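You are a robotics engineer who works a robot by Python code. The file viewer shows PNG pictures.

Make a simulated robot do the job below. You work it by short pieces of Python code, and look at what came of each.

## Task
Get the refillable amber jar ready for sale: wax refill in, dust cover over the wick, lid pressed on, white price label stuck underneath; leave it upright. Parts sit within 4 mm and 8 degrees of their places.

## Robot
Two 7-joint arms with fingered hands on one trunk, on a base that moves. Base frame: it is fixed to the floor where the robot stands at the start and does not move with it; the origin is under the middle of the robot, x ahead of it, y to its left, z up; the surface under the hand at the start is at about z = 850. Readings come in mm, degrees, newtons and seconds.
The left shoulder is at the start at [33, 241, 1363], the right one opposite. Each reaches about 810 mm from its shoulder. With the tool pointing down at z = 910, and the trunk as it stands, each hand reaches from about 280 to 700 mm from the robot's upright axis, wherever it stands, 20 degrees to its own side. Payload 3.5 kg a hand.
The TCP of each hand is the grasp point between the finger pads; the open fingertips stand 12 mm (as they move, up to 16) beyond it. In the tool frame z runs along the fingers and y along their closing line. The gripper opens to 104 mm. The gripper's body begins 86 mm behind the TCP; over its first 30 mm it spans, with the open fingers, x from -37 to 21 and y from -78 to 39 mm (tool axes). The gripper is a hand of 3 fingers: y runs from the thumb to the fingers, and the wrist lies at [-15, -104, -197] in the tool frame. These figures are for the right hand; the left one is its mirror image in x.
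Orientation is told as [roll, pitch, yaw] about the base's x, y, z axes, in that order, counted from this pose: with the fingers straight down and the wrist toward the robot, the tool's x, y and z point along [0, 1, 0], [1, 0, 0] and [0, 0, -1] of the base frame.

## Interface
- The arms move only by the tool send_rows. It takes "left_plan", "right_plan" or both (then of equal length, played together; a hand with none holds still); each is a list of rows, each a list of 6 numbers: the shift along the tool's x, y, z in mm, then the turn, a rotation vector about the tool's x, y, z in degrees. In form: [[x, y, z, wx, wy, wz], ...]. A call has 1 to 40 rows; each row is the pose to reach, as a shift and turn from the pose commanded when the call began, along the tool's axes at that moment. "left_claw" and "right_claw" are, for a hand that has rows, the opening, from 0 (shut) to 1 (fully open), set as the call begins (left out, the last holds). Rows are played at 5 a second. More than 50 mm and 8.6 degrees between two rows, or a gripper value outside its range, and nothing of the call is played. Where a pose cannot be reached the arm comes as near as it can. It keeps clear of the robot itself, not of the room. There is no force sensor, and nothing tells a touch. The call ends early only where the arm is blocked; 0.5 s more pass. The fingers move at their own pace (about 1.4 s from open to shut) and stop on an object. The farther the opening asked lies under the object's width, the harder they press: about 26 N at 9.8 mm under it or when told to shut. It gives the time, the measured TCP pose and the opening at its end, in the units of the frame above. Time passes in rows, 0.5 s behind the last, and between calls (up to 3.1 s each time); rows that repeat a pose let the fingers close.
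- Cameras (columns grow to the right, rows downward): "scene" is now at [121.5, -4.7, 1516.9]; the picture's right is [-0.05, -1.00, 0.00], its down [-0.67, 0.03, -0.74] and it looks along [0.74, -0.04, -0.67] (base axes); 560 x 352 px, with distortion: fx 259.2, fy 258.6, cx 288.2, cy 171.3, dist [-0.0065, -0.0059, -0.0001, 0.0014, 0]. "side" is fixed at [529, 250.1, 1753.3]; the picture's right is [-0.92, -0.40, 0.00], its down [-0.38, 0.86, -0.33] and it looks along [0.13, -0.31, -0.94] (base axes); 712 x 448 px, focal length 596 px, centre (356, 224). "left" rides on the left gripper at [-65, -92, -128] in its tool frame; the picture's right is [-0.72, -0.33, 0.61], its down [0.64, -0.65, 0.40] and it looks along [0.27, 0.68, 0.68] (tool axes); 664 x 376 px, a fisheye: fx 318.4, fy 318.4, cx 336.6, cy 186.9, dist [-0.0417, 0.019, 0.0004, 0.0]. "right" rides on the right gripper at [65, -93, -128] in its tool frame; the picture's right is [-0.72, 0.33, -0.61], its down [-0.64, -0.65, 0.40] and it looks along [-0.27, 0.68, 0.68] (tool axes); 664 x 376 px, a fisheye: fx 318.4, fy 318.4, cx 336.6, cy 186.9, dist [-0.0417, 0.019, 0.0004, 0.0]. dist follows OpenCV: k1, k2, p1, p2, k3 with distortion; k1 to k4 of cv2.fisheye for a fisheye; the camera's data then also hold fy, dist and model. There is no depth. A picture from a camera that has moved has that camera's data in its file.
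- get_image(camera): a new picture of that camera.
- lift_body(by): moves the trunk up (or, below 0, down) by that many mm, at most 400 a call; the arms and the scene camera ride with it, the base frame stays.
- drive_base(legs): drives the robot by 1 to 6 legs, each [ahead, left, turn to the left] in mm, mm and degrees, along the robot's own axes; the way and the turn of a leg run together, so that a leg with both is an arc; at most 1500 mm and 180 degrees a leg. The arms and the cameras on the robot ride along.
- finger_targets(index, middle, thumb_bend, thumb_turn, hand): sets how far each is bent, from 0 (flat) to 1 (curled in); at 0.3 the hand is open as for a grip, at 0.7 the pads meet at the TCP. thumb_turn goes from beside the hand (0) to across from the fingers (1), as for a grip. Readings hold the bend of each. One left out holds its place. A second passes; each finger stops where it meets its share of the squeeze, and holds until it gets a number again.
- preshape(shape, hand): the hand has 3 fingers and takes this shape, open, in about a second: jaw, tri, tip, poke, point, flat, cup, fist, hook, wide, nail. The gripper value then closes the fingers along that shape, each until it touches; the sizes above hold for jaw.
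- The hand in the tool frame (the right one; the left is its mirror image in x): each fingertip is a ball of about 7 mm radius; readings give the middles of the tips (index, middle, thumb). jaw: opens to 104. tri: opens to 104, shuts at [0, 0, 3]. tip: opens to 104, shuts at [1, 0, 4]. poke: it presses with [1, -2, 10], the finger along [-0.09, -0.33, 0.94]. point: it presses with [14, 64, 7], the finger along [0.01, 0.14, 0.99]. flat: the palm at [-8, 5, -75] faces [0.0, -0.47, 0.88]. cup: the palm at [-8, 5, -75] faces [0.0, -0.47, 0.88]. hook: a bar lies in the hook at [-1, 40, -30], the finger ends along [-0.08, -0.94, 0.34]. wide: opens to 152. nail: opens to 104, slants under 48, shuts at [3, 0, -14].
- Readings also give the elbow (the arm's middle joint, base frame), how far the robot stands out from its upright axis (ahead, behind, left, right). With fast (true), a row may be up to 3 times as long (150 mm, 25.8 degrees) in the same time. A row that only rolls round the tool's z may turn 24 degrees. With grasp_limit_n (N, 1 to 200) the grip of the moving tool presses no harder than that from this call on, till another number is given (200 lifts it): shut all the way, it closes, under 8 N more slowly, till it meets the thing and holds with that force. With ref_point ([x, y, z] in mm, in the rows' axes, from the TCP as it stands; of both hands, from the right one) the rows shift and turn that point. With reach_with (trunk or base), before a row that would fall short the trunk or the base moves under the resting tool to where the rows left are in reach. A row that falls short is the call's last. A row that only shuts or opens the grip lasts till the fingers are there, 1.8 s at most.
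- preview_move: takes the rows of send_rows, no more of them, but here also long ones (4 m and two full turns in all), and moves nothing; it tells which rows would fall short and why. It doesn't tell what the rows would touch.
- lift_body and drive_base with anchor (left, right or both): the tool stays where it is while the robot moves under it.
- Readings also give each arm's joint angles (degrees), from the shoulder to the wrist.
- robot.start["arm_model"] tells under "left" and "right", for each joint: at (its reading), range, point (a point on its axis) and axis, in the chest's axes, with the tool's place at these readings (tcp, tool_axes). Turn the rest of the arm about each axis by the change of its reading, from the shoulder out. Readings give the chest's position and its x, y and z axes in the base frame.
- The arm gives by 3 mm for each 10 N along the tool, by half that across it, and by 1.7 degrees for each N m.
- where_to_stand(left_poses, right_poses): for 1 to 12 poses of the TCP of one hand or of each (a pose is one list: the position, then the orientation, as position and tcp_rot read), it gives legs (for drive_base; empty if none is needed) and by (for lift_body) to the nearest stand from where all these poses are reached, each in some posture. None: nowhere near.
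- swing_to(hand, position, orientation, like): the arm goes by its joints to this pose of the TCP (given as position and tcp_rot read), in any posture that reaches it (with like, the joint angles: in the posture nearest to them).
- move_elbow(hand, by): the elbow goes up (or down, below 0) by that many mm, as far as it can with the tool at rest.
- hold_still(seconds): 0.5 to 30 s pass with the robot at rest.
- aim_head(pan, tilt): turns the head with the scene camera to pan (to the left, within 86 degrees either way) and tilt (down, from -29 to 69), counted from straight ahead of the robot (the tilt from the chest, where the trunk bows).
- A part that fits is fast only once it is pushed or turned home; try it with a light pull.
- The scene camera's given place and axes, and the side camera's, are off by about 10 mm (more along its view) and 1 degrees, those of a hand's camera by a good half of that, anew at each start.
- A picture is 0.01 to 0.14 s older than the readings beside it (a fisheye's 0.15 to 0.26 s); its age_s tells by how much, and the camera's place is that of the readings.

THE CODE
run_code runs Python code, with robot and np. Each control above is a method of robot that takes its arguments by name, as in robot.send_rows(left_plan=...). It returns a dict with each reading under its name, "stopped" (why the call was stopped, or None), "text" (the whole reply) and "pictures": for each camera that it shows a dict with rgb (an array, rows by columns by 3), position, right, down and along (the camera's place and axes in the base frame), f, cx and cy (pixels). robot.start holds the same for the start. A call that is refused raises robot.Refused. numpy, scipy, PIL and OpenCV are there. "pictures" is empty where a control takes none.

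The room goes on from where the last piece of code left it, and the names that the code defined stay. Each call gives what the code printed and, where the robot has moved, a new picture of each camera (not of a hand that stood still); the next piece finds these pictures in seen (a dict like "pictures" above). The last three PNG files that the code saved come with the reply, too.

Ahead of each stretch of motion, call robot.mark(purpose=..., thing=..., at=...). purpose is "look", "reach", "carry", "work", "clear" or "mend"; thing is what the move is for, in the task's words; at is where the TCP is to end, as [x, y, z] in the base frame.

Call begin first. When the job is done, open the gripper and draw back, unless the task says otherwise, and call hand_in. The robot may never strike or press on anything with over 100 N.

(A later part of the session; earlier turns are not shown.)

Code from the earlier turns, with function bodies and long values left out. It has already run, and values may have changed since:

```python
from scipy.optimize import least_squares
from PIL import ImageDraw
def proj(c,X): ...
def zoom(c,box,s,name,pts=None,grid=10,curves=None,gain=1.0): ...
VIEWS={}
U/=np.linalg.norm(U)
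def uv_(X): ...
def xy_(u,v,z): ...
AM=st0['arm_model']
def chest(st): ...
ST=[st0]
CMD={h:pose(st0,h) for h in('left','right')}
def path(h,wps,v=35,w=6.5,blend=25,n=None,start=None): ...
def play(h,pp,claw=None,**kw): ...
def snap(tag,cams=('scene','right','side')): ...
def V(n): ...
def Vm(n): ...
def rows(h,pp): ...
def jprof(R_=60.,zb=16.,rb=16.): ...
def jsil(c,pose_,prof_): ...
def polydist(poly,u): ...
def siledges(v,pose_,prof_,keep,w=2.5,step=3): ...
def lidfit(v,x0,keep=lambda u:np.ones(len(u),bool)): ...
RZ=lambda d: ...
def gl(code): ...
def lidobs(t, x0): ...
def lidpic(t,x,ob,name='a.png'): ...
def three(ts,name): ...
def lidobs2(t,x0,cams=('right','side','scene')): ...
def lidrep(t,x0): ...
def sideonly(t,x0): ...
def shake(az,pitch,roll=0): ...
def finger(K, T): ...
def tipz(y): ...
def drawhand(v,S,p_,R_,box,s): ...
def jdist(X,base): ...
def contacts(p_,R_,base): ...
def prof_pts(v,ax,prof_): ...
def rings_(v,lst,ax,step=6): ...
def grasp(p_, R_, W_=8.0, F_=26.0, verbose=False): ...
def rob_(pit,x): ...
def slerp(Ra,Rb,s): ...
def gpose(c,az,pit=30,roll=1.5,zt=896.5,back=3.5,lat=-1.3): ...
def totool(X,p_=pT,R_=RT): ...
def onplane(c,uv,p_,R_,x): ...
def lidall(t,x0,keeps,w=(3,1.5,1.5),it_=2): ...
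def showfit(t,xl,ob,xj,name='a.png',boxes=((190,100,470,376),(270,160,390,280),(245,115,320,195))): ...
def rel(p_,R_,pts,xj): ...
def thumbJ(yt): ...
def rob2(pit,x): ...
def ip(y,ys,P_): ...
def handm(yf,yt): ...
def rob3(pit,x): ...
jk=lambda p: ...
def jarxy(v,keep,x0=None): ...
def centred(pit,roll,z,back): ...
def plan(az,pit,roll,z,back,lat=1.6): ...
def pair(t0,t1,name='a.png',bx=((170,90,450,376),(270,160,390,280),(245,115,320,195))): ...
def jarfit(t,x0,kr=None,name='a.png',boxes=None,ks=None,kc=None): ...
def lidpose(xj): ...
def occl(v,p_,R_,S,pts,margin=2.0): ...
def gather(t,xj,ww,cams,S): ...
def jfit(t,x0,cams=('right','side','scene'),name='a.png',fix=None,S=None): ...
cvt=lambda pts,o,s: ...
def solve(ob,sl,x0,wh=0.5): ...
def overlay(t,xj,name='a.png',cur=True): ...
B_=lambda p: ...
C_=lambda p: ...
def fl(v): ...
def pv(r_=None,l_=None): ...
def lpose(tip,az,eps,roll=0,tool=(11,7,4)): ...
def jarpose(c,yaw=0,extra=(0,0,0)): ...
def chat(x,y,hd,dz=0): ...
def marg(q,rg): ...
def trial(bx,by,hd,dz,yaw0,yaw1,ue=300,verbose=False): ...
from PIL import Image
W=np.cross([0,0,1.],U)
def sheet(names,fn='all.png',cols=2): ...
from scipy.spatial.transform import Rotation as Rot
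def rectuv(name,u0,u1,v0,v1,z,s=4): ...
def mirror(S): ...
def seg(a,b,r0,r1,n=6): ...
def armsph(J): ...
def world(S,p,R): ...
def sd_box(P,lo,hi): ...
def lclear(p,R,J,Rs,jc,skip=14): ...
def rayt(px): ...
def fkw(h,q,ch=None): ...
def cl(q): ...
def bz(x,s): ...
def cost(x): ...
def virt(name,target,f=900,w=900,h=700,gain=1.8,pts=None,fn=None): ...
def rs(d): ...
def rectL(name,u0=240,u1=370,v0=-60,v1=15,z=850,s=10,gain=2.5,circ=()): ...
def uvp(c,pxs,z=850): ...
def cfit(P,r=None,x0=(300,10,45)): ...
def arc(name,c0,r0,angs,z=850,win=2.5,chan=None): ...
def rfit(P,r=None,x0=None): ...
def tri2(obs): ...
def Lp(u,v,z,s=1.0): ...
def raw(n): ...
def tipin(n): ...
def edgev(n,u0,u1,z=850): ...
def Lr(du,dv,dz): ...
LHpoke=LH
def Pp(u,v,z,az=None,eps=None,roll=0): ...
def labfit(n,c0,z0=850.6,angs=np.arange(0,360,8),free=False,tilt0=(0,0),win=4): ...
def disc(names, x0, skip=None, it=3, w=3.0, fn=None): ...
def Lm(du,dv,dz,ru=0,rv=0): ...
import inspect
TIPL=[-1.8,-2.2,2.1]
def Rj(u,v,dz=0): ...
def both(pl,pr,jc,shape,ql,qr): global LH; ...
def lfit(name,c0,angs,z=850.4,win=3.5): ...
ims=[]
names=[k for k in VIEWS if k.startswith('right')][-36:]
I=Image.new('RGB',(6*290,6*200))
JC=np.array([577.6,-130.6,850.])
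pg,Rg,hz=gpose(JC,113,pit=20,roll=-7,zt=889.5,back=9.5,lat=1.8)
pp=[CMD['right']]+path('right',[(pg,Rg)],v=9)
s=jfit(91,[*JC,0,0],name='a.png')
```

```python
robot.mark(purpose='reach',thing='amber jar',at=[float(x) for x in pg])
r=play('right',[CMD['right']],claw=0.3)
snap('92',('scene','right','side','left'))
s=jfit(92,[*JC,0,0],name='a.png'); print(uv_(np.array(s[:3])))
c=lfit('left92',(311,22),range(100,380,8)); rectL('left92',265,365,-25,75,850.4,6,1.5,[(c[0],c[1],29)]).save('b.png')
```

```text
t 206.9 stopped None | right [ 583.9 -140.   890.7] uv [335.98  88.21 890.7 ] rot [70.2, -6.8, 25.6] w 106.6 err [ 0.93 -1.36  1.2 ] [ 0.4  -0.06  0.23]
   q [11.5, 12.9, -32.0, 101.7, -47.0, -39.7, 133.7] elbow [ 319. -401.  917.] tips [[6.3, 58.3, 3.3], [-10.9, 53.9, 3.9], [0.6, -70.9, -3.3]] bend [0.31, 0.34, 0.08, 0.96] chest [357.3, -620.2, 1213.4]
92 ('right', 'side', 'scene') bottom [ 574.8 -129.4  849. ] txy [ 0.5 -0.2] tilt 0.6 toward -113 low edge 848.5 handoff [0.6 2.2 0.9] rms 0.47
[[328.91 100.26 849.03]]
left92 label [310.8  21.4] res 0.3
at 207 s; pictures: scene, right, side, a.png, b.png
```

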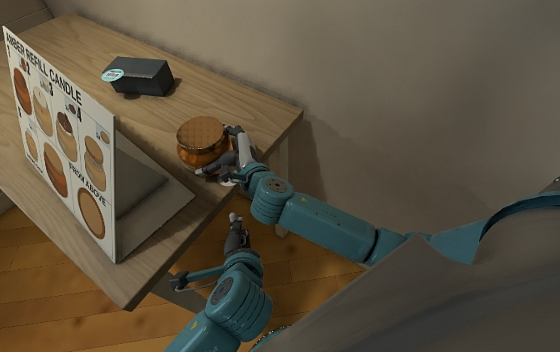

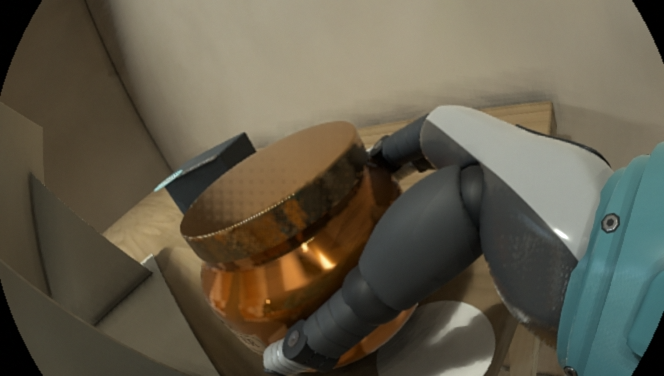

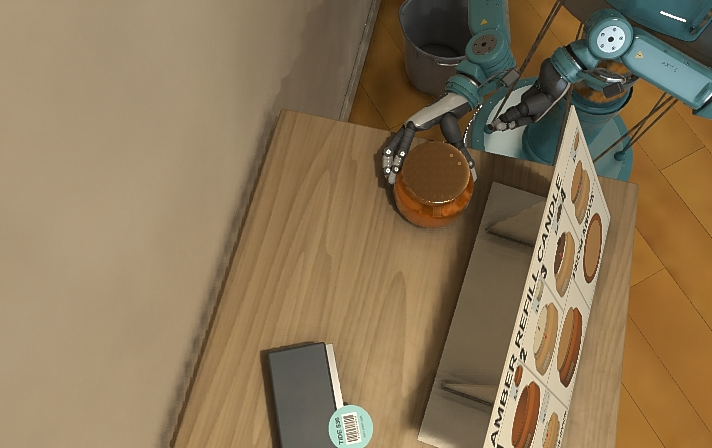

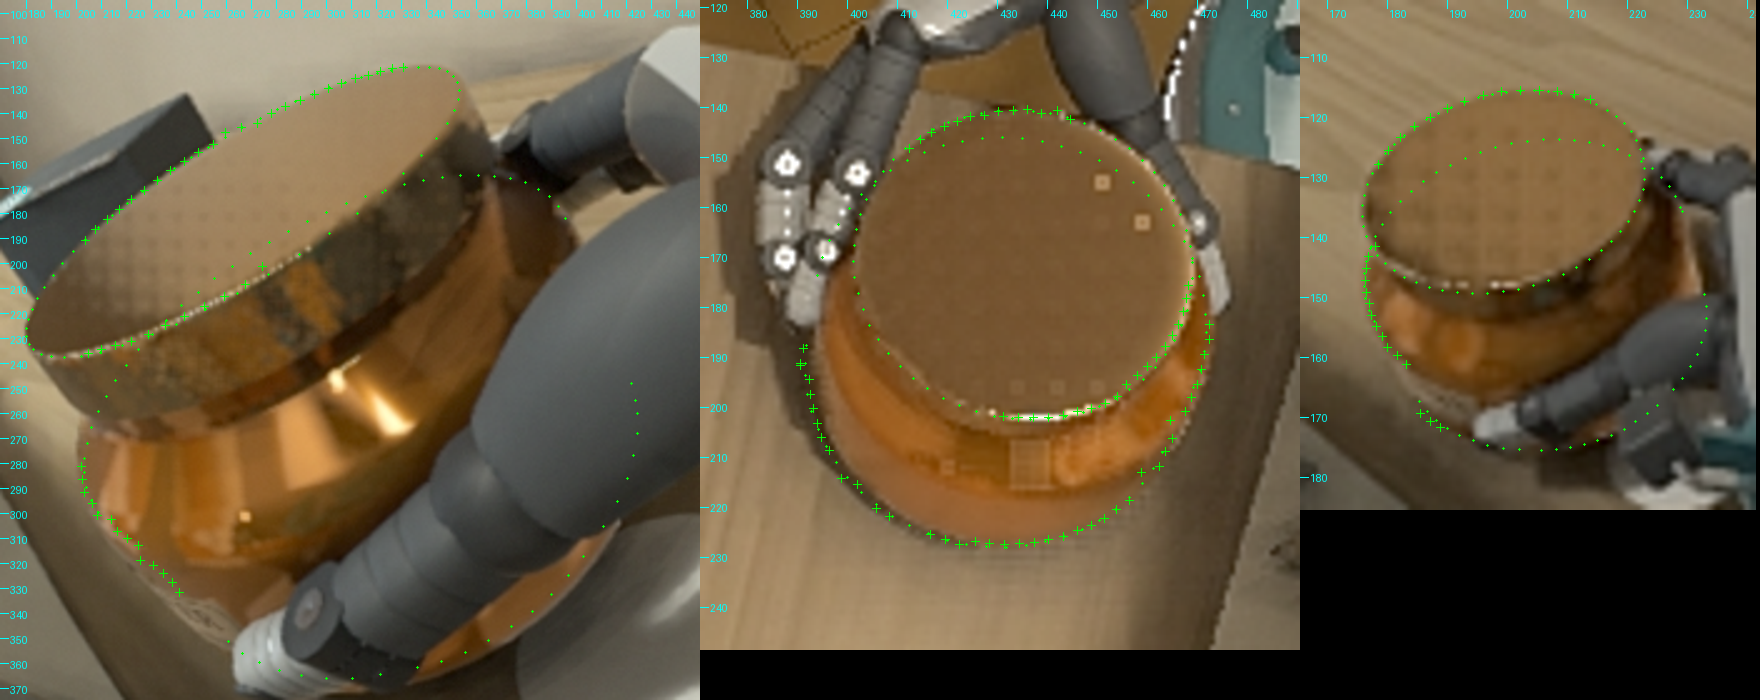

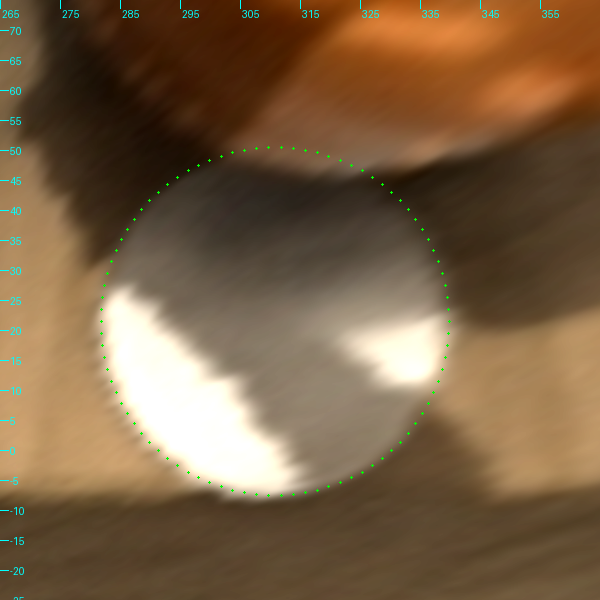

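```python
p_,R_=CMD['right']; d=np.array([-0.183,-0.983])*24.3
tgt=(p_+U*d[0]+W*d[1]+[0,0,-0.7],R_)
robot.mark(purpose='carry',thing='white price label',at=[float(x) for x in tgt[0]])
r=play('right',path('right',[tgt],v=5))
snap('93',('scene','right','side','left'))
s=jfit(93,[*xy_(324.5,77,850),0,0],name='a.png'); print(uv_(np.array(s[:3])))
c=lfit('left93',(307,1),range(100,380,8))
I=Image.new('RGB',(1200,600)); I.paste(rectL('left93',260,360,-45,55,850.4,6,1.5,[(c[0],c[1],29)]),(0,0)); I.paste(rectL('right93',260,360,-45,55,850.4,6,1.5,[(c[0]+3,c[1]+3.3,29)]),(600,0)); I.save('b.png')
```

```text
t 208.6 stopped None | right [ 582.8 -161.4  890.2] uv [331.05  67.36 890.2 ] rot [70.2, -6.7, 25.5] w 105.0 err [-0.09  1.54  1.4 ] [0.36 0.03 0.13]
   q [8.0, 14.4, -32.2, 105.8, -47.9, -40.7, 134.1] elbow [ 321. -421.  914.] tips [[7.8, 55.2, 3.7], [-11.0, 51.2, 4.9], [1.5, -71.9, -3.6]] bend [0.32, 0.36, 0.08, 0.96] chest [357.2, -619.8, 1213.8]
93 ('right', 'side', 'scene') bottom [ 572.9 -152.9  850.9] txy [-0.3 -2.1] tilt 2.1 toward 172 low edge 848.9 handoff [ 1.3  9.8 -2.5] rms 0.62
[[322.82  77.54 850.86]]
left93 label [305.2   4.8] res 0.2
at 209 s; pictures: scene, right, side, a.png, b.png
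```

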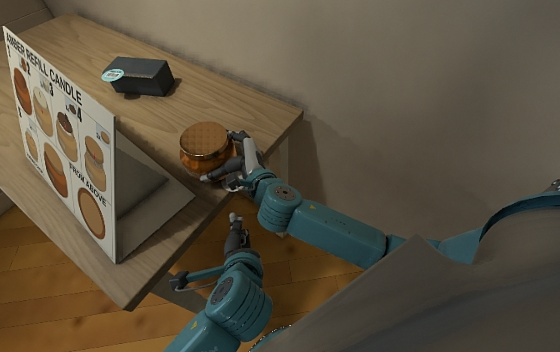

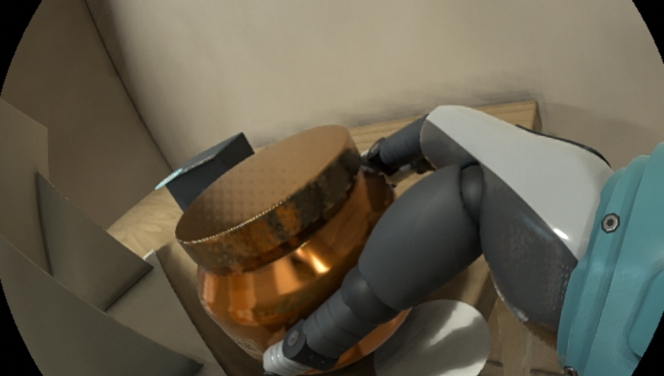

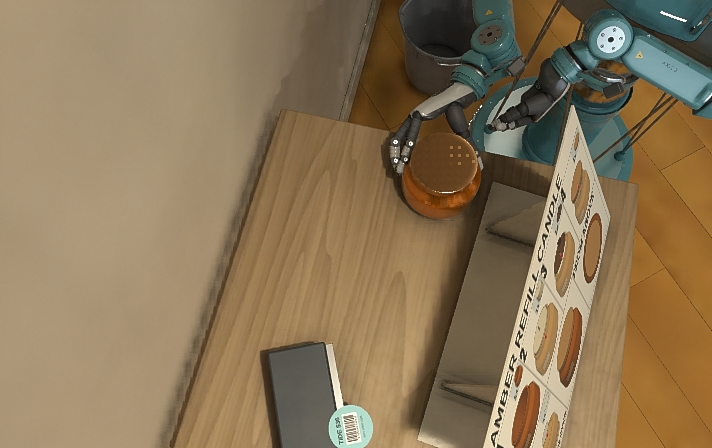

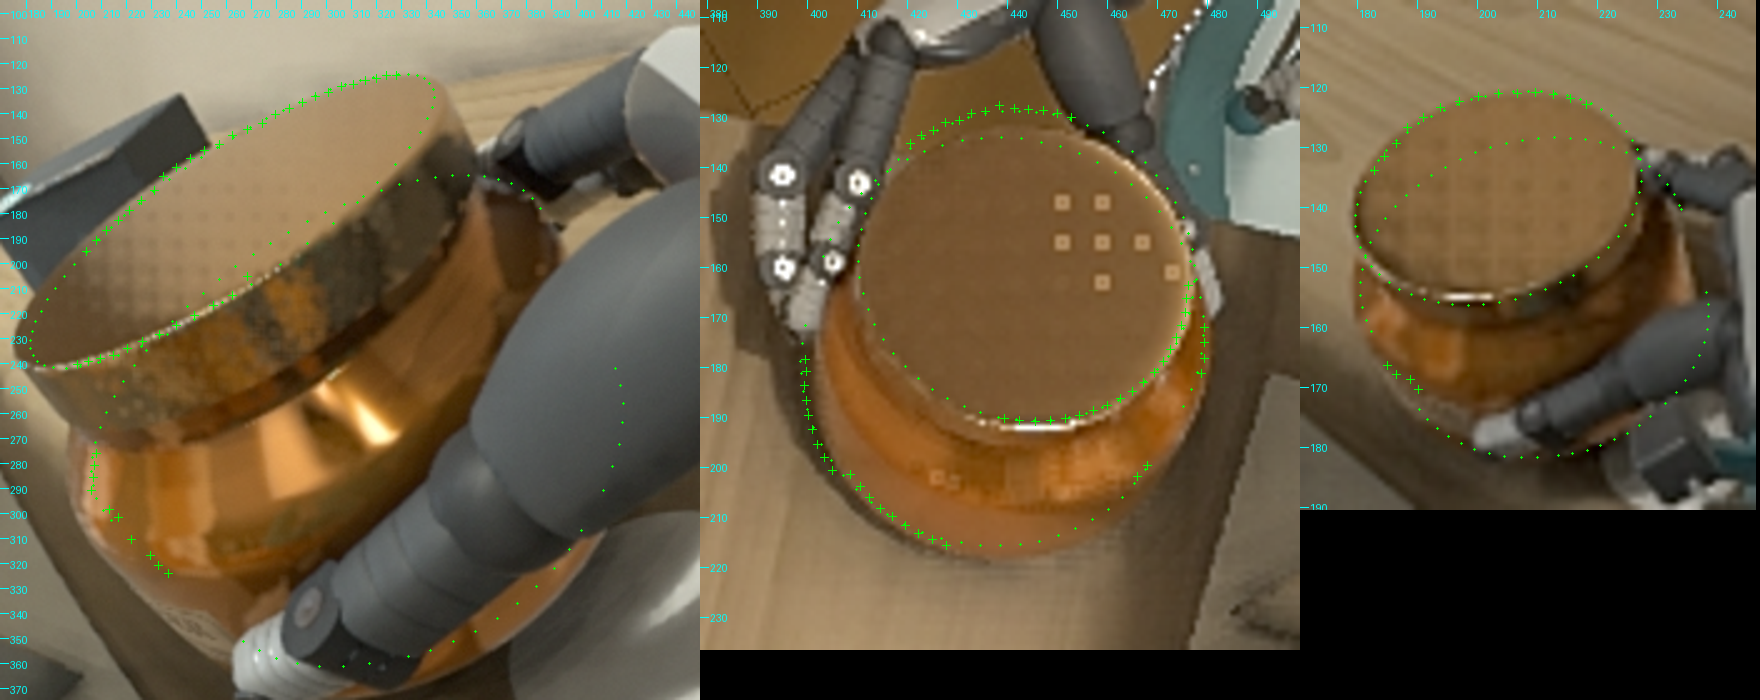

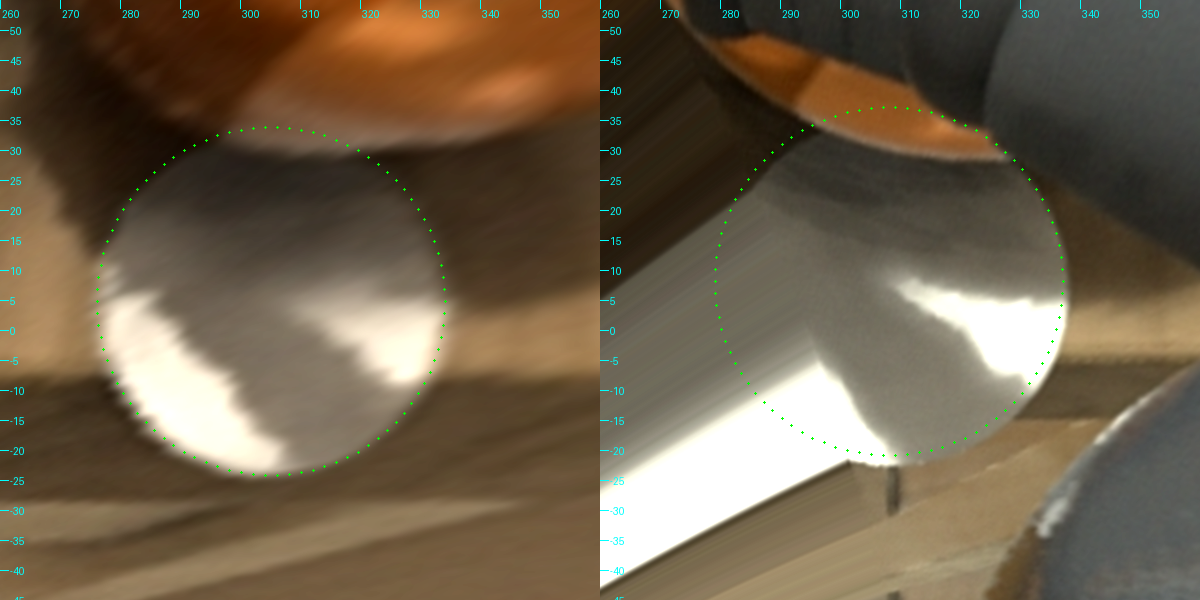

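```python
s=jfit(93,[*xy_(323,82,849),0.3,-0.2],name='a.png'); s=jfit(93,s,name='a.png'); print(uv_(np.array(s[:3])))
print(uv_(CMD['right'][0]))
```

```text
93 ('right', 'side', 'scene') bottom [ 569.2 -148.4  848.9] txy [0.5 0.2] tilt 0.6 toward -75 low edge 848.4 handoff [-0.4 -0.5  1.9] rms 0.45
93 ('right', 'side', 'scene') bottom [ 569.1 -148.5  848.9] txy [0.4 0.3] tilt 0.5 toward -60 low edge 848.4 handoff [-0.8 -1.6  2.2] rms 0.50
[[319.93  82.47 848.87]]
[[330.86  65.83 888.8 ]]
at 209 s; pictures: a.png
```

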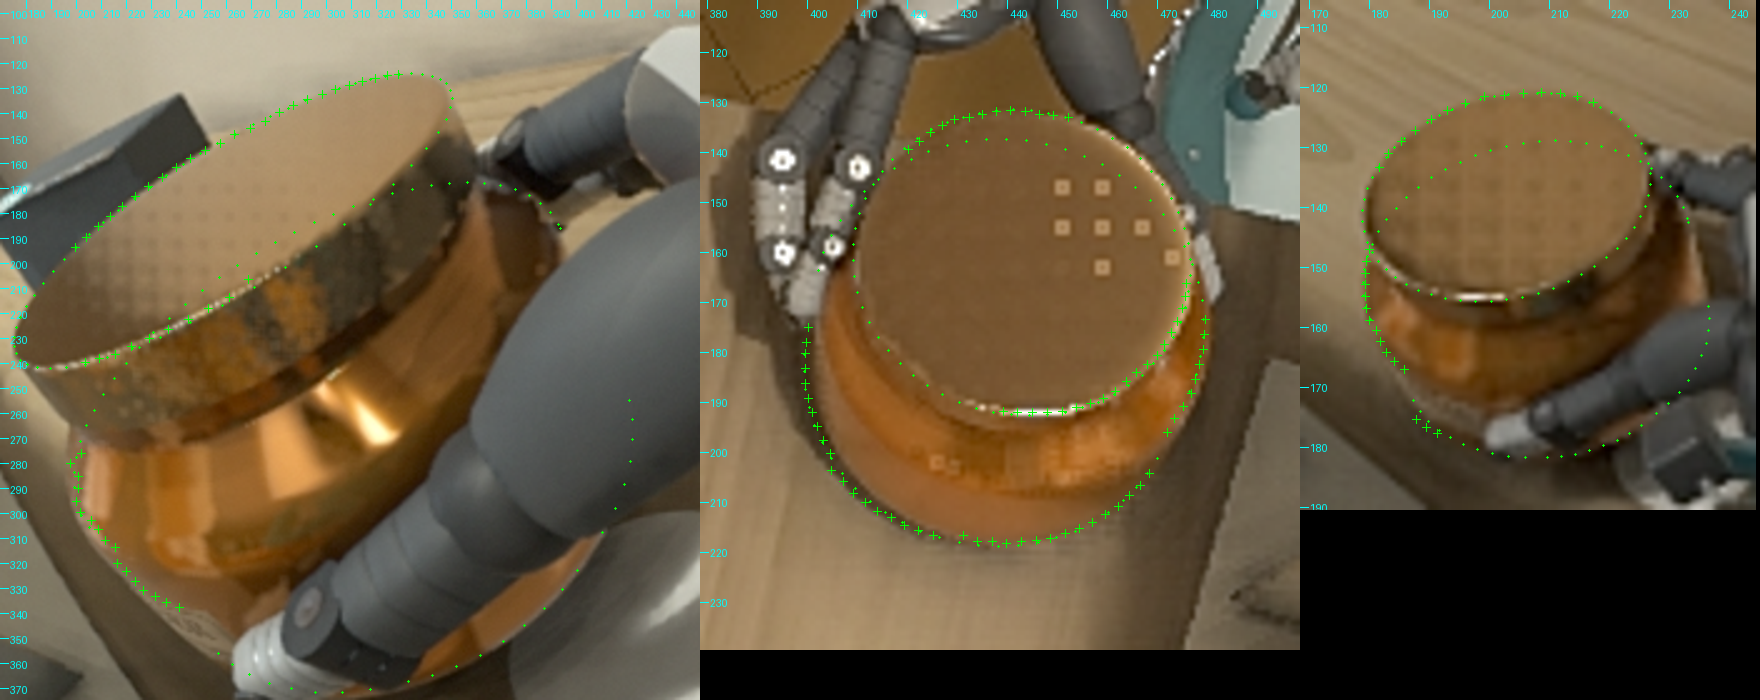

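```python
flat=(CMD['right'][0]+[0,0,0.7],CMD['right'][1]); JU=np.array([319.9,82.5])
def tipped(deg,du=0,dv=0,dz=0):
    Q=Rot.from_rotvec(-U*np.radians(deg)).as_matrix(); piv=xy_(JU[0],JU[1]+45,850)
    return (piv+Q@(flat[0]-piv)+U*du+W*dv+[0,0,dz],Q@flat[1])
tgt=tipped(4.5,0,0,0.5); print(uv_(tgt[0]))
robot.mark(purpose='carry',thing='amber jar',at=[float(x) for x in tgt[0]])
r=play('right',path('right',[tgt],v=4,w=2.2))
snap('94',('scene','right','side','left'))
s=jfit(94,[*xy_(320,82.5,852),-3,-0.5],name='a.png'); s=jfit(94,s,name='a.png'); print(uv_(np.array(s[:3])))
c=lfit('left94',(305,5),range(100,380,8))
I=Image.new('RGB',(1200,600)); I.paste(rectL('left94',260,360,-35,65,850.4,6,1.8,[(c[0],c[1],29)]),(0,0)); I.paste(rectL('right94',260,360,-35,65,850.4,6,1.8),(600,0)); I.save('b.png')
```

```text
[[330.86  69.12 894.72]]
t 210.1 stopped None | right [ 582.1 -157.3  895.2] uv [331.1   71.51 895.2 ] rot [65.7, -5.5, 26.1] w 107.3 err [-0.2   2.4   0.48] [ 0.23 -0.01  0.26]
   q [10.6, 15.6, -33.7, 108.6, -39.1, -47.2, 126.1] elbow [ 329. -412.  920.] tips [[6.0, 53.8, 4.6], [-11.0, 51.2, 4.9], [-1.8, -72.4, -5.0]] bend [0.32, 0.36, 0.0, 0.97] chest [357.4, -619.5, 1213.7]
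94 ('right', 'side', 'scene') bottom [ 569.3 -148.7  850.8] txy [-1.7 -0.8] tilt 1.9 toward 114 low edge 849.1 handoff [0.1 0.1 1.9] rms 0.49
94 ('right', 'side', 'scene') bottom [ 569.3 -148.7  850.8] txy [-1.6 -0.8] tilt 1.8 toward 116 low edge 849.2 handoff [0.2 0.5 1.7] rms 0.48
[[320.07  82.28 850.84]]
left94 label [305.2   3.9] res 0.29
at 210 s; pictures: scene, right, side, a.png, b.png
```

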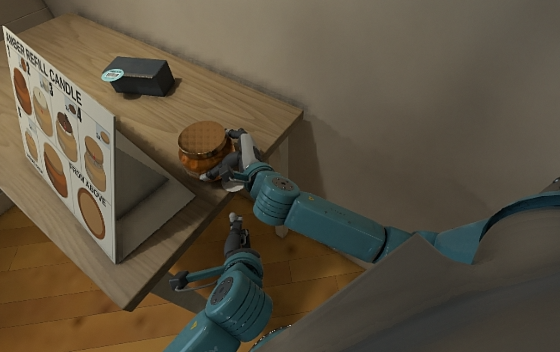

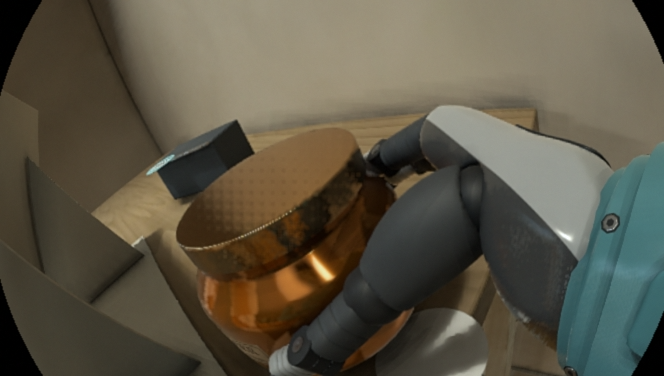

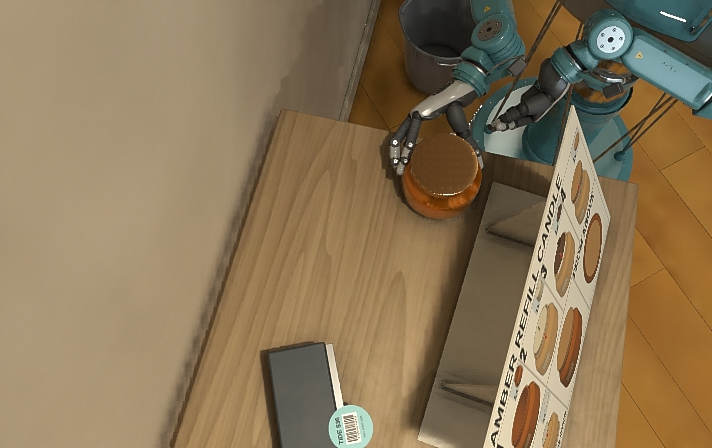

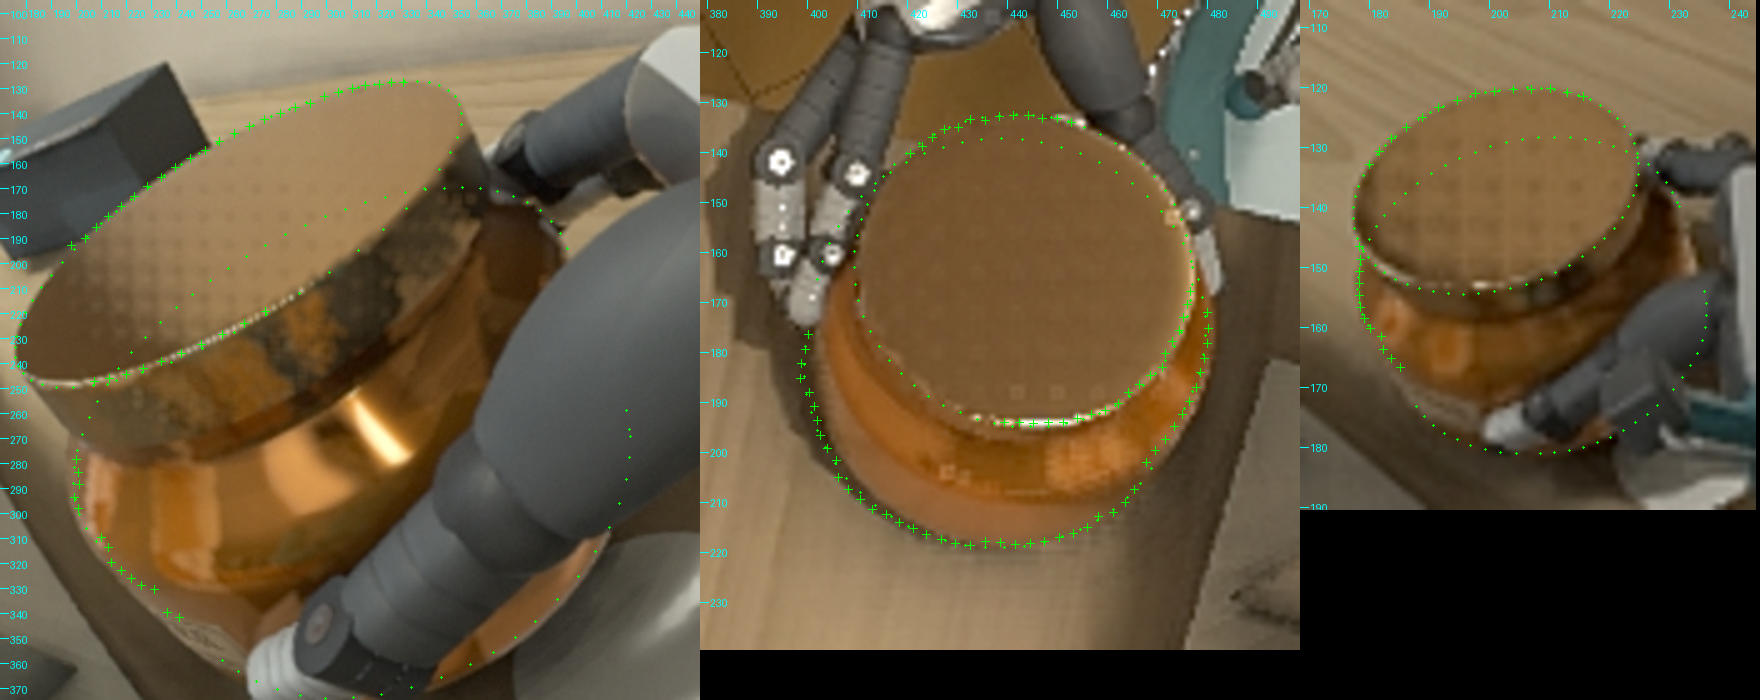

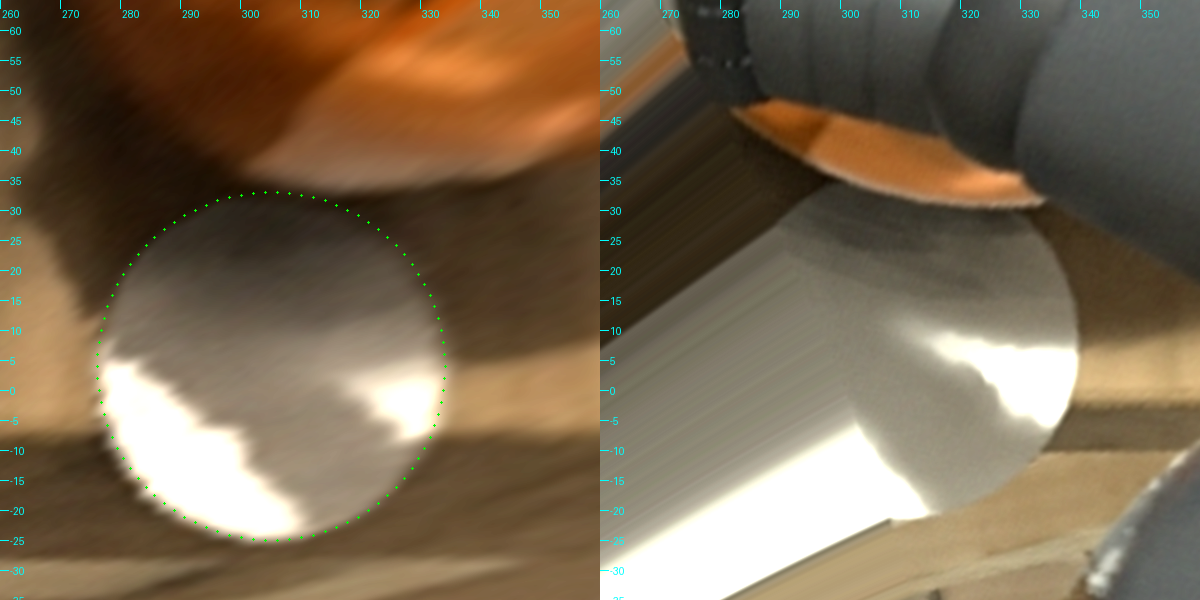

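```python
t1=tipped(6,0,0,2.0); t2=tipped(6,-1.1,-9,2.2); print(uv_(t2[0]))
pp=path('right',[t1,t2],v=4,w=2.2,blend=3)
robot.mark(purpose='carry',thing='amber jar',at=[float(x) for x in t2[0]])
r=play('right',pp)
snap('95',('scene','right','side','left'))
s=jfit(95,[*xy_(319,75,853),-3.5,-1],name='a.png'); s=jfit(95,s,name='a.png'); print(uv_(np.array(s[:3])))
c=lfit('left95',(305,4),range(100,380,8))
I=Image.new('RGB',(1200,600)); I.paste(rectL('left95',260,360,-35,65,850.4,6,1.8,[(c[0],c[1],29)]),(0,0)); I.paste(rectL('right95',260,360,-35,65,850.4,6,1.8),(600,0)); I.save('b.png')
```

```text
[[329.76  61.29 897.93]]
t 211.4 stopped None | right [ 583.  -167.2  897.4] uv [330.2   61.61 897.4 ] rot [63.8, -5.2, 26.2] w 107.3 err [ 0.38  0.4  -0.53] [-0.13 -0.3   0.19]
   q [10.2, 16.6, -34.0, 111.6, -36.5, -50.4, 123.0] elbow [ 333. -414.  920.] tips [[6.0, 53.8, 4.6], [-11.0, 51.2, 4.9], [-0.8, -72.1, -5.1]] bend [0.33, 0.36, 0.0, 0.97] chest [357.4, -619.6, 1213.7]
95 ('right', 'side', 'scene') bottom [ 569.9 -159.1  853.5] txy [-4.6 -1.5] tilt 4.9 toward 109 low edge 849.1 handoff [0.7 1.8 1.7] rms 0.46
95 ('right', 'side', 'scene') bottom [ 569.8 -159.2  853.5] txy [-4.6 -1.5] tilt 4.9 toward 108 low edge 849.1 handoff [0.7 1.4 1.8] rms 0.43
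[[318.69  71.9  853.54]]
left95 label [305.1   3.6] res 0.33
at 211 s; pictures: scene, right, side, a.png, b.png
```

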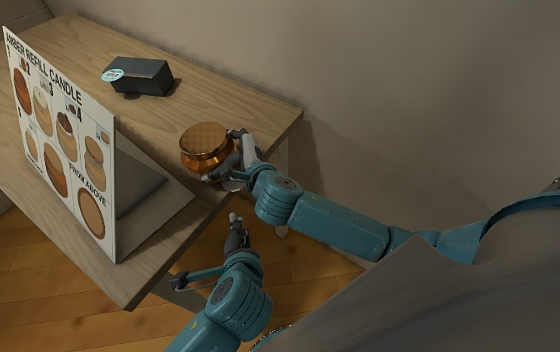

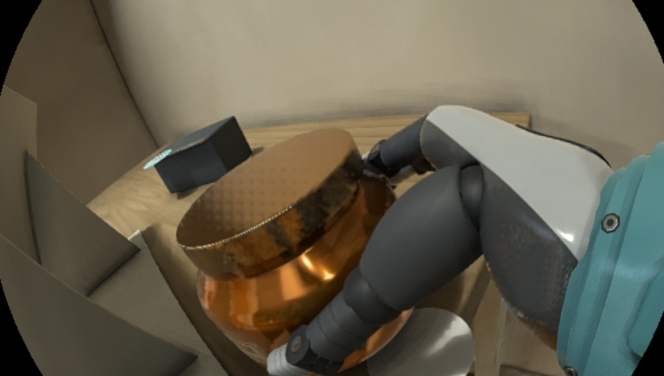

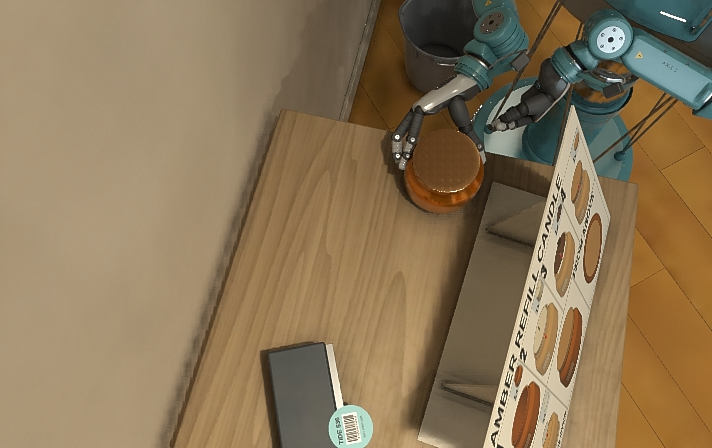

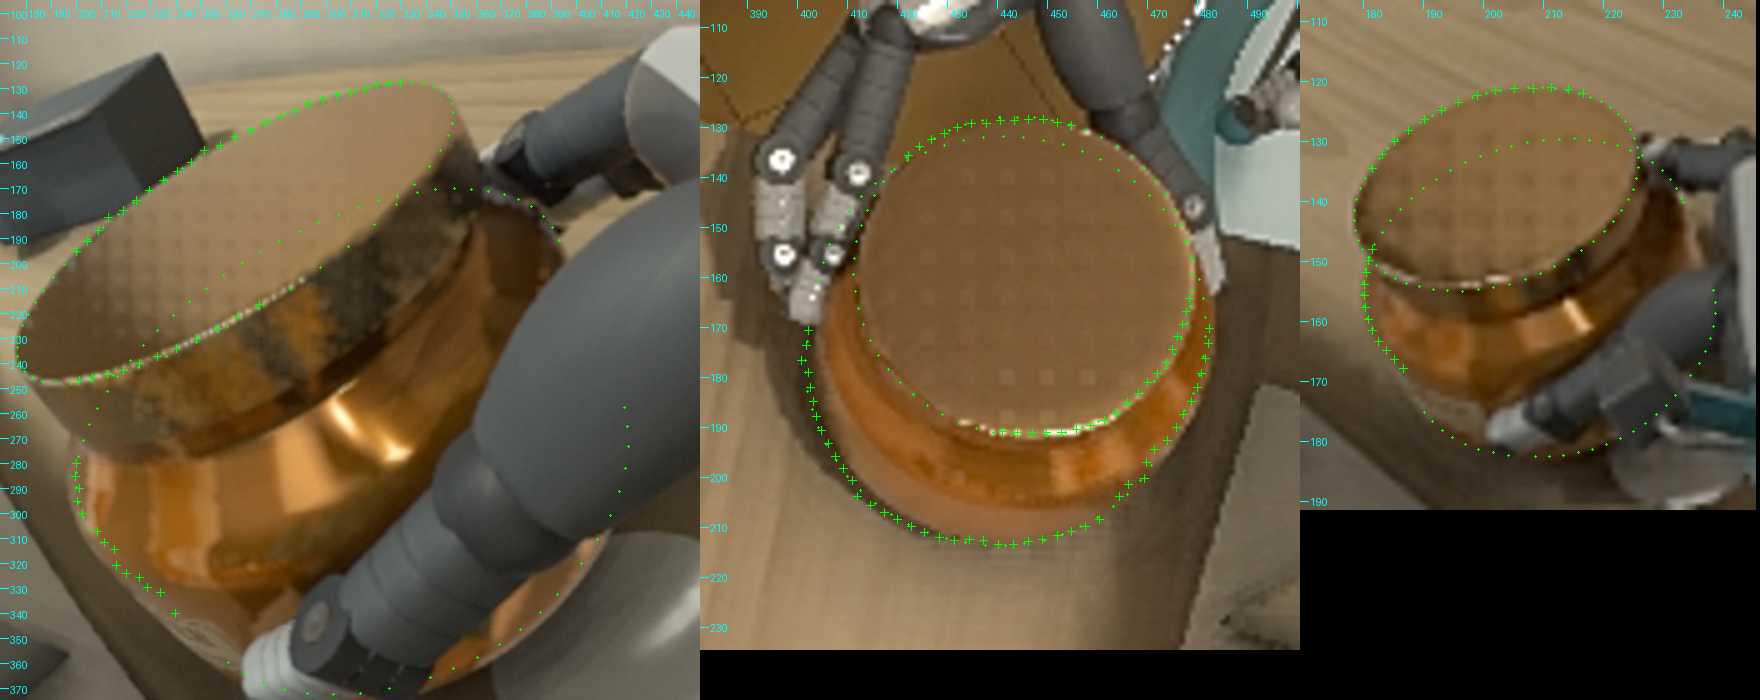

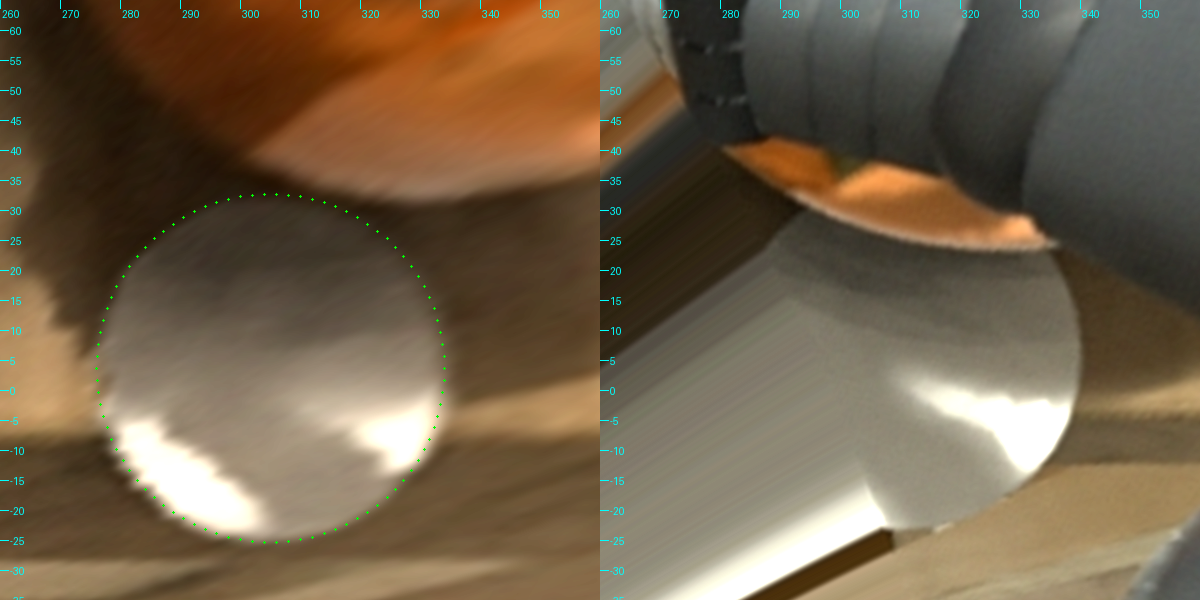

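```python
c=lfit('scene95',(309.4,8),range(170,350,8),win=4); zoom(V('scene95'),(205,160,265,205),14,'a.png',gain=1.6,curves=[proj(V('scene95'),np.array([xy_(c[0]+29*np.cos(a),c[1]+29*np.sin(a),850.4) for a in np.radians(np.arange(0,360,6))]))])
print(AM['left']['range'])
ch=chest(ST[0]); qL=np.array(ST[0]['left_joint angles'],float); qR=np.array(ST[0]['right_joint angles'],float)
LAB=np.array([309.4,8.2])
tR=tipped(6,-1.1+(LAB[0]-318.7),-9+(LAB[1]+0.3-71.9),2.2); print(uv_(tR[0]))
wait=lpose(xy_(306,-22,826),60,49,-42,TIPL)
mid=(lambda R_:(xy_(268,-48,826)-R_@np.array(TIPL),R_))(slerp(CMD['left'][1],wait[1],0.6))
ppl=path('left',[mid,wait],v=22,w=7.5,blend=20); n=len(ppl); print(n)
ppr=path('right',[tR],n=n-2); ppr=[CMD['right']]*2+ppr
def labclear(pl):
    S=world(LHpoke,*pl); Q=uv_(np.array([s[0] for s in S])); rr=np.array([s[1] for s in S])
    dr=np.maximum(np.hypot(*(Q[:,:2]-LAB).T)-29,0); return (np.hypot(dr,Q[:,2]-850)-rr).min().round(0)
q1,q2=qL,qR; off95=CMD['right'][0]-xy_(318.7,71.9,850)
for a,b in zip(ppl,ppr):
    q1,q2,e1,e2,o=both(a,b,b[0]-off95,LHpoke,q1,q2); print(e1,e2,o,labclear(a),q1.round(0))
print(robot.preview_move(left_plan=rows('left',ppl),right_plan=rows('right',ppr))['text'][:800])
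```

```text
scene95 label [310.    7.3] res 0.47
[[-66.0, 170.0], [-23.0, 147.0], [-147.0, 147.0], [2.0, 144.0], [-164.0, 164.0], [-115.0, 115.0], [-172.0, 172.0]]
[[320.46  -2.11 897.93]]
11
0.0 0.0 {'table': 49, 'tabletip': 40, 'card': 83, 'leg': 125, 'right': 54, 'jar': 89} 51.0 [  21.    8.  -74.  107.  -25.  -69. -119.]
0.0 0.0 {'table': 49, 'tabletip': 40, 'card': 84, 'leg': 114, 'right': 60, 'jar': 87} 49.0 [  20.   10.  -74.  105.  -29.  -63. -115.]
0.0 0.0 {'table': 48, 'tabletip': 40, 'card': 84, 'leg': 98, 'right': 68, 'jar': 82} 46.0 [  18.   11.  -74.  102.  -36.  -53. -108.]
0.0 0.0 {'table': 48, 'tabletip': 40, 'card': 86, 'leg': 84, 'right': 75, 'jar': 75} 44.0 [ 16.  11. -73.  97. -47. -44. -98.]
0.0 0.0 {'table': 47, 'tabletip': 40, 'card': 87, 'leg': 72, 'right': 73, 'jar': 65} 42.0 [ 14.  10. -70.  91. -62. -34. -84.]
0.0 0.0 {'table': 47, 'tabletip': 40, 'card': 89, 'leg': 64, 'right': 70, 'jar': 57} 40.0 [ 13.   8. -68.  84. -84. -29. -62.]
0.0 0.0 {'table': 42, 'tabletip': 35, 'card': 88, 'leg': 57, 'right': 66, 'jar': 45} 34.0 [  17.    6.  -73.   75. -102.  -34.  -38.]
0.0 0.0 {'table': 35, 'tabletip': 28, 'card': 86, 'leg': 49, 'right': 62, 'jar': 32} 25.0 [  23.    3.  -79.   64. -112.  -42.  -20.]
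0.0 0.0 {'table': 28, 'tabletip': 21, 'card': 82, 'leg': 47, 'right': 60, 'jar': 21} 19.0 [  28.   -3.  -84.   49. -119.  -53.   -5.]
0.0 0.0 {'table': 23, 'tabletip': 16, 'card': 80, 'leg': 49, 'right': 60, 'jar': 20} 17.0 [  30.  -10.  -87.   33. -122.  -62.    6.]
0.2 0.0 {'table': 20, 'tabletip': 14, 'card': 80, 'leg': 51, 'right': 62, 'jar': 22} 17.0 [  31.  -21.  -90.   11. -125.  -70.   17.]
left hand would fall short: row 11 (row 11: the arm would meet the robot's body; short by 6.0 mm and 3.0 degrees; the last pose is in reach with the trunk moved by -50.0 mm; with reach_with the robot looks for a place from which the rows are in reach)
left fingertips at the last pose, as now bent (base frame): [[563.0, -257.0, 825.0], [560.0, -298.0, 783.0], [585.0, -262.0, 819.0]]
right fingertips at the last pose, as now bent (base frame): [[631.0, -202.0, 907.0], [633.0, -209.0, 891.0], [524.0, -267.0, 894.0]]
at 211 s; pictures: scene, side, a.png
```

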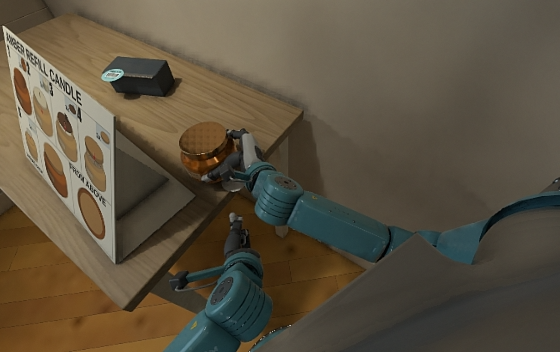

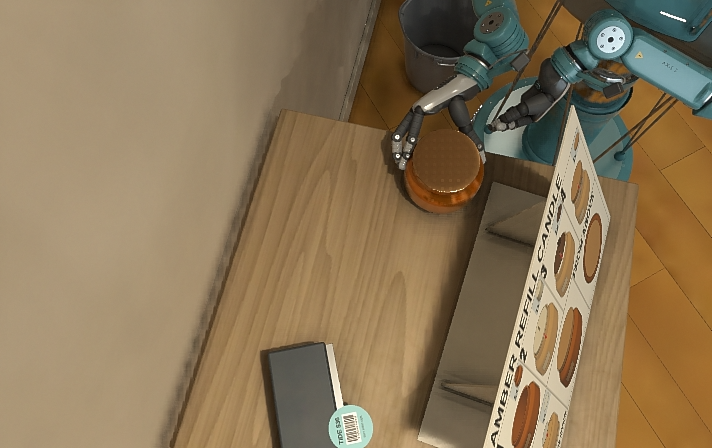

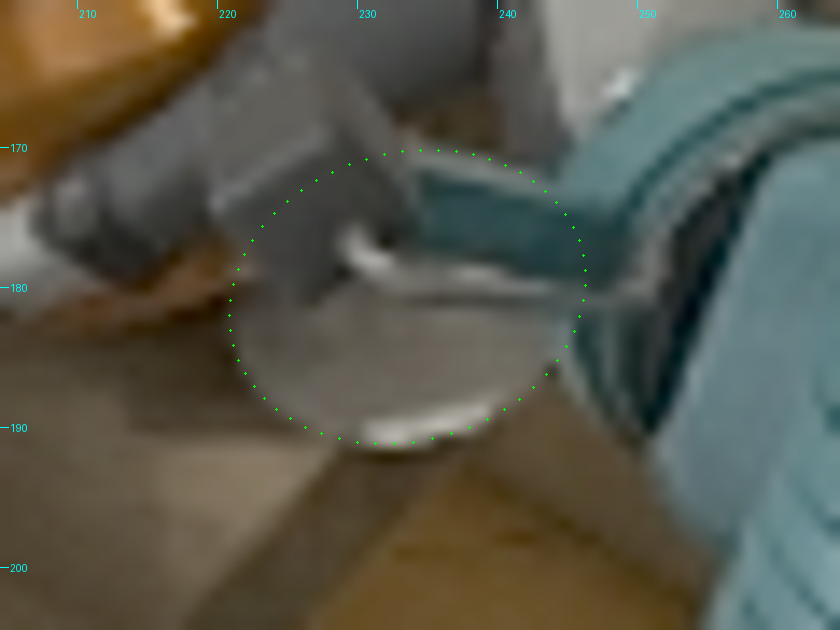

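```python
def PK(u,v,z,az=60,eps=49,roll=-42): return lpose(xy_(u,v,z),az,eps,roll,TIPL)
for wv in [(298,-24,830),(300,-20,832)]:
    wait=PK(*wv)
    mid=(lambda R_:(xy_(266,-48,830)-R_@np.array(TIPL),R_))(slerp(CMD['left'][1],wait[1],0.6))
    ppl=path('left',[mid,wait],v=22,w=7.5,blend=20)
    ext=[PK(304,-16,835),PK(308,-13,838),PK(308,-13,843),PK(308,-13,850)]
    q1=qL
    for a in ppl+ext:
        q1,q2,e1,e2,o=both(a,tR,xy_(*LAB,850),LHpoke,q1,q2)
        if a is ppl[-1] or any(a is x for x in ext): print(e1,o,labclear(a),q1.round(0))
    print(len(ppl),robot.preview_move(left_plan=rows('left',ppl+ext))['text'][:500])
```

```text
0.0 {'table': 22, 'tabletip': 16, 'card': 77, 'leg': 46, 'right': 56, 'jar': 18} 14.0 [  30.  -11.  -88.   30. -124.  -65.    9.]
0.0 {'table': 13, 'tabletip': 8, 'card': 71, 'leg': 46, 'right': 52, 'jar': 13} 8.0 [  31.  -12.  -87.   30. -123.  -64.    9.]
0.0 {'table': 10, 'tabletip': 5, 'card': 70, 'leg': 48, 'right': 50, 'jar': 10} 5.0 [  32.  -12.  -87.   29. -123.  -64.   10.]
0.0 {'table': 10, 'tabletip': 5, 'card': 68, 'leg': 48, 'right': 45, 'jar': 5} 0.0 [  32.  -10.  -87.   34. -123.  -62.    7.]
0.0 {'table': 10, 'tabletip': 5, 'card': 67, 'leg': 48, 'right': 39, 'jar': -2} -7.0 [  32.   -8.  -86.   39. -122.  -60.    5.]
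11 left hand would fall short: row 12, 13 (row 12: the arm would meet the robot's body; short by 12.0 mm and 1.0 degrees; another posture of the arm reaches the last pose; with reach_with the robot looks for a place from which the rows are in reach)
left fingertips at the last pose, as now bent (base frame): [[563.0, -247.0, 849.0], [560.0, -289.0, 807.0], [585.0, -252.0, 843.0]]
0.0 {'table': 17, 'tabletip': 12, 'card': 74, 'leg': 45, 'right': 54, 'jar': 16} 11.0 [  31.  -11.  -88.   30. -123.  -64.    9.]
0.0 {'table': 13, 'tabletip': 8, 'card': 71, 'leg': 46, 'right': 52, 'jar': 13} 8.0 [  31.  -12.  -88.   30. -123.  -64.    9.]
0.0 {'table': 10, 'tabletip': 5, 'card': 70, 'leg': 48, 'right': 50, 'jar': 10} 5.0 [  32.  -12.  -87.   29. -123.  -64.   10.]
0.0 {'table': 10, 'tabletip': 5, 'card': 68, 'leg': 48, 'right': 45, 'jar': 5} 0.0 [  32.  -10.  -87.   34. -123.  -62.    7.]
0.0 {'table': 10, 'tabletip': 5, 'card': 67, 'leg': 48, 'right': 39, 'jar': -2} -7.0 [  32.   -8.  -86.   39. -122.  -60.    5.]
11 left hand would fall short: row 12, 13 (row 12: the arm would meet the robot's body; short by 8.0 mm and 1.0 degrees; another posture of the arm reaches the last pose; with reach_with the robot looks for a place from which the rows are in reach)
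left fingertips at the last pose, as now bent (base frame): [[563.0, -247.0, 849.0], [560.0, -289.0, 807.0], [585.0, -252.0, 843.0]]
at 211 s; pictures: scene, side
```

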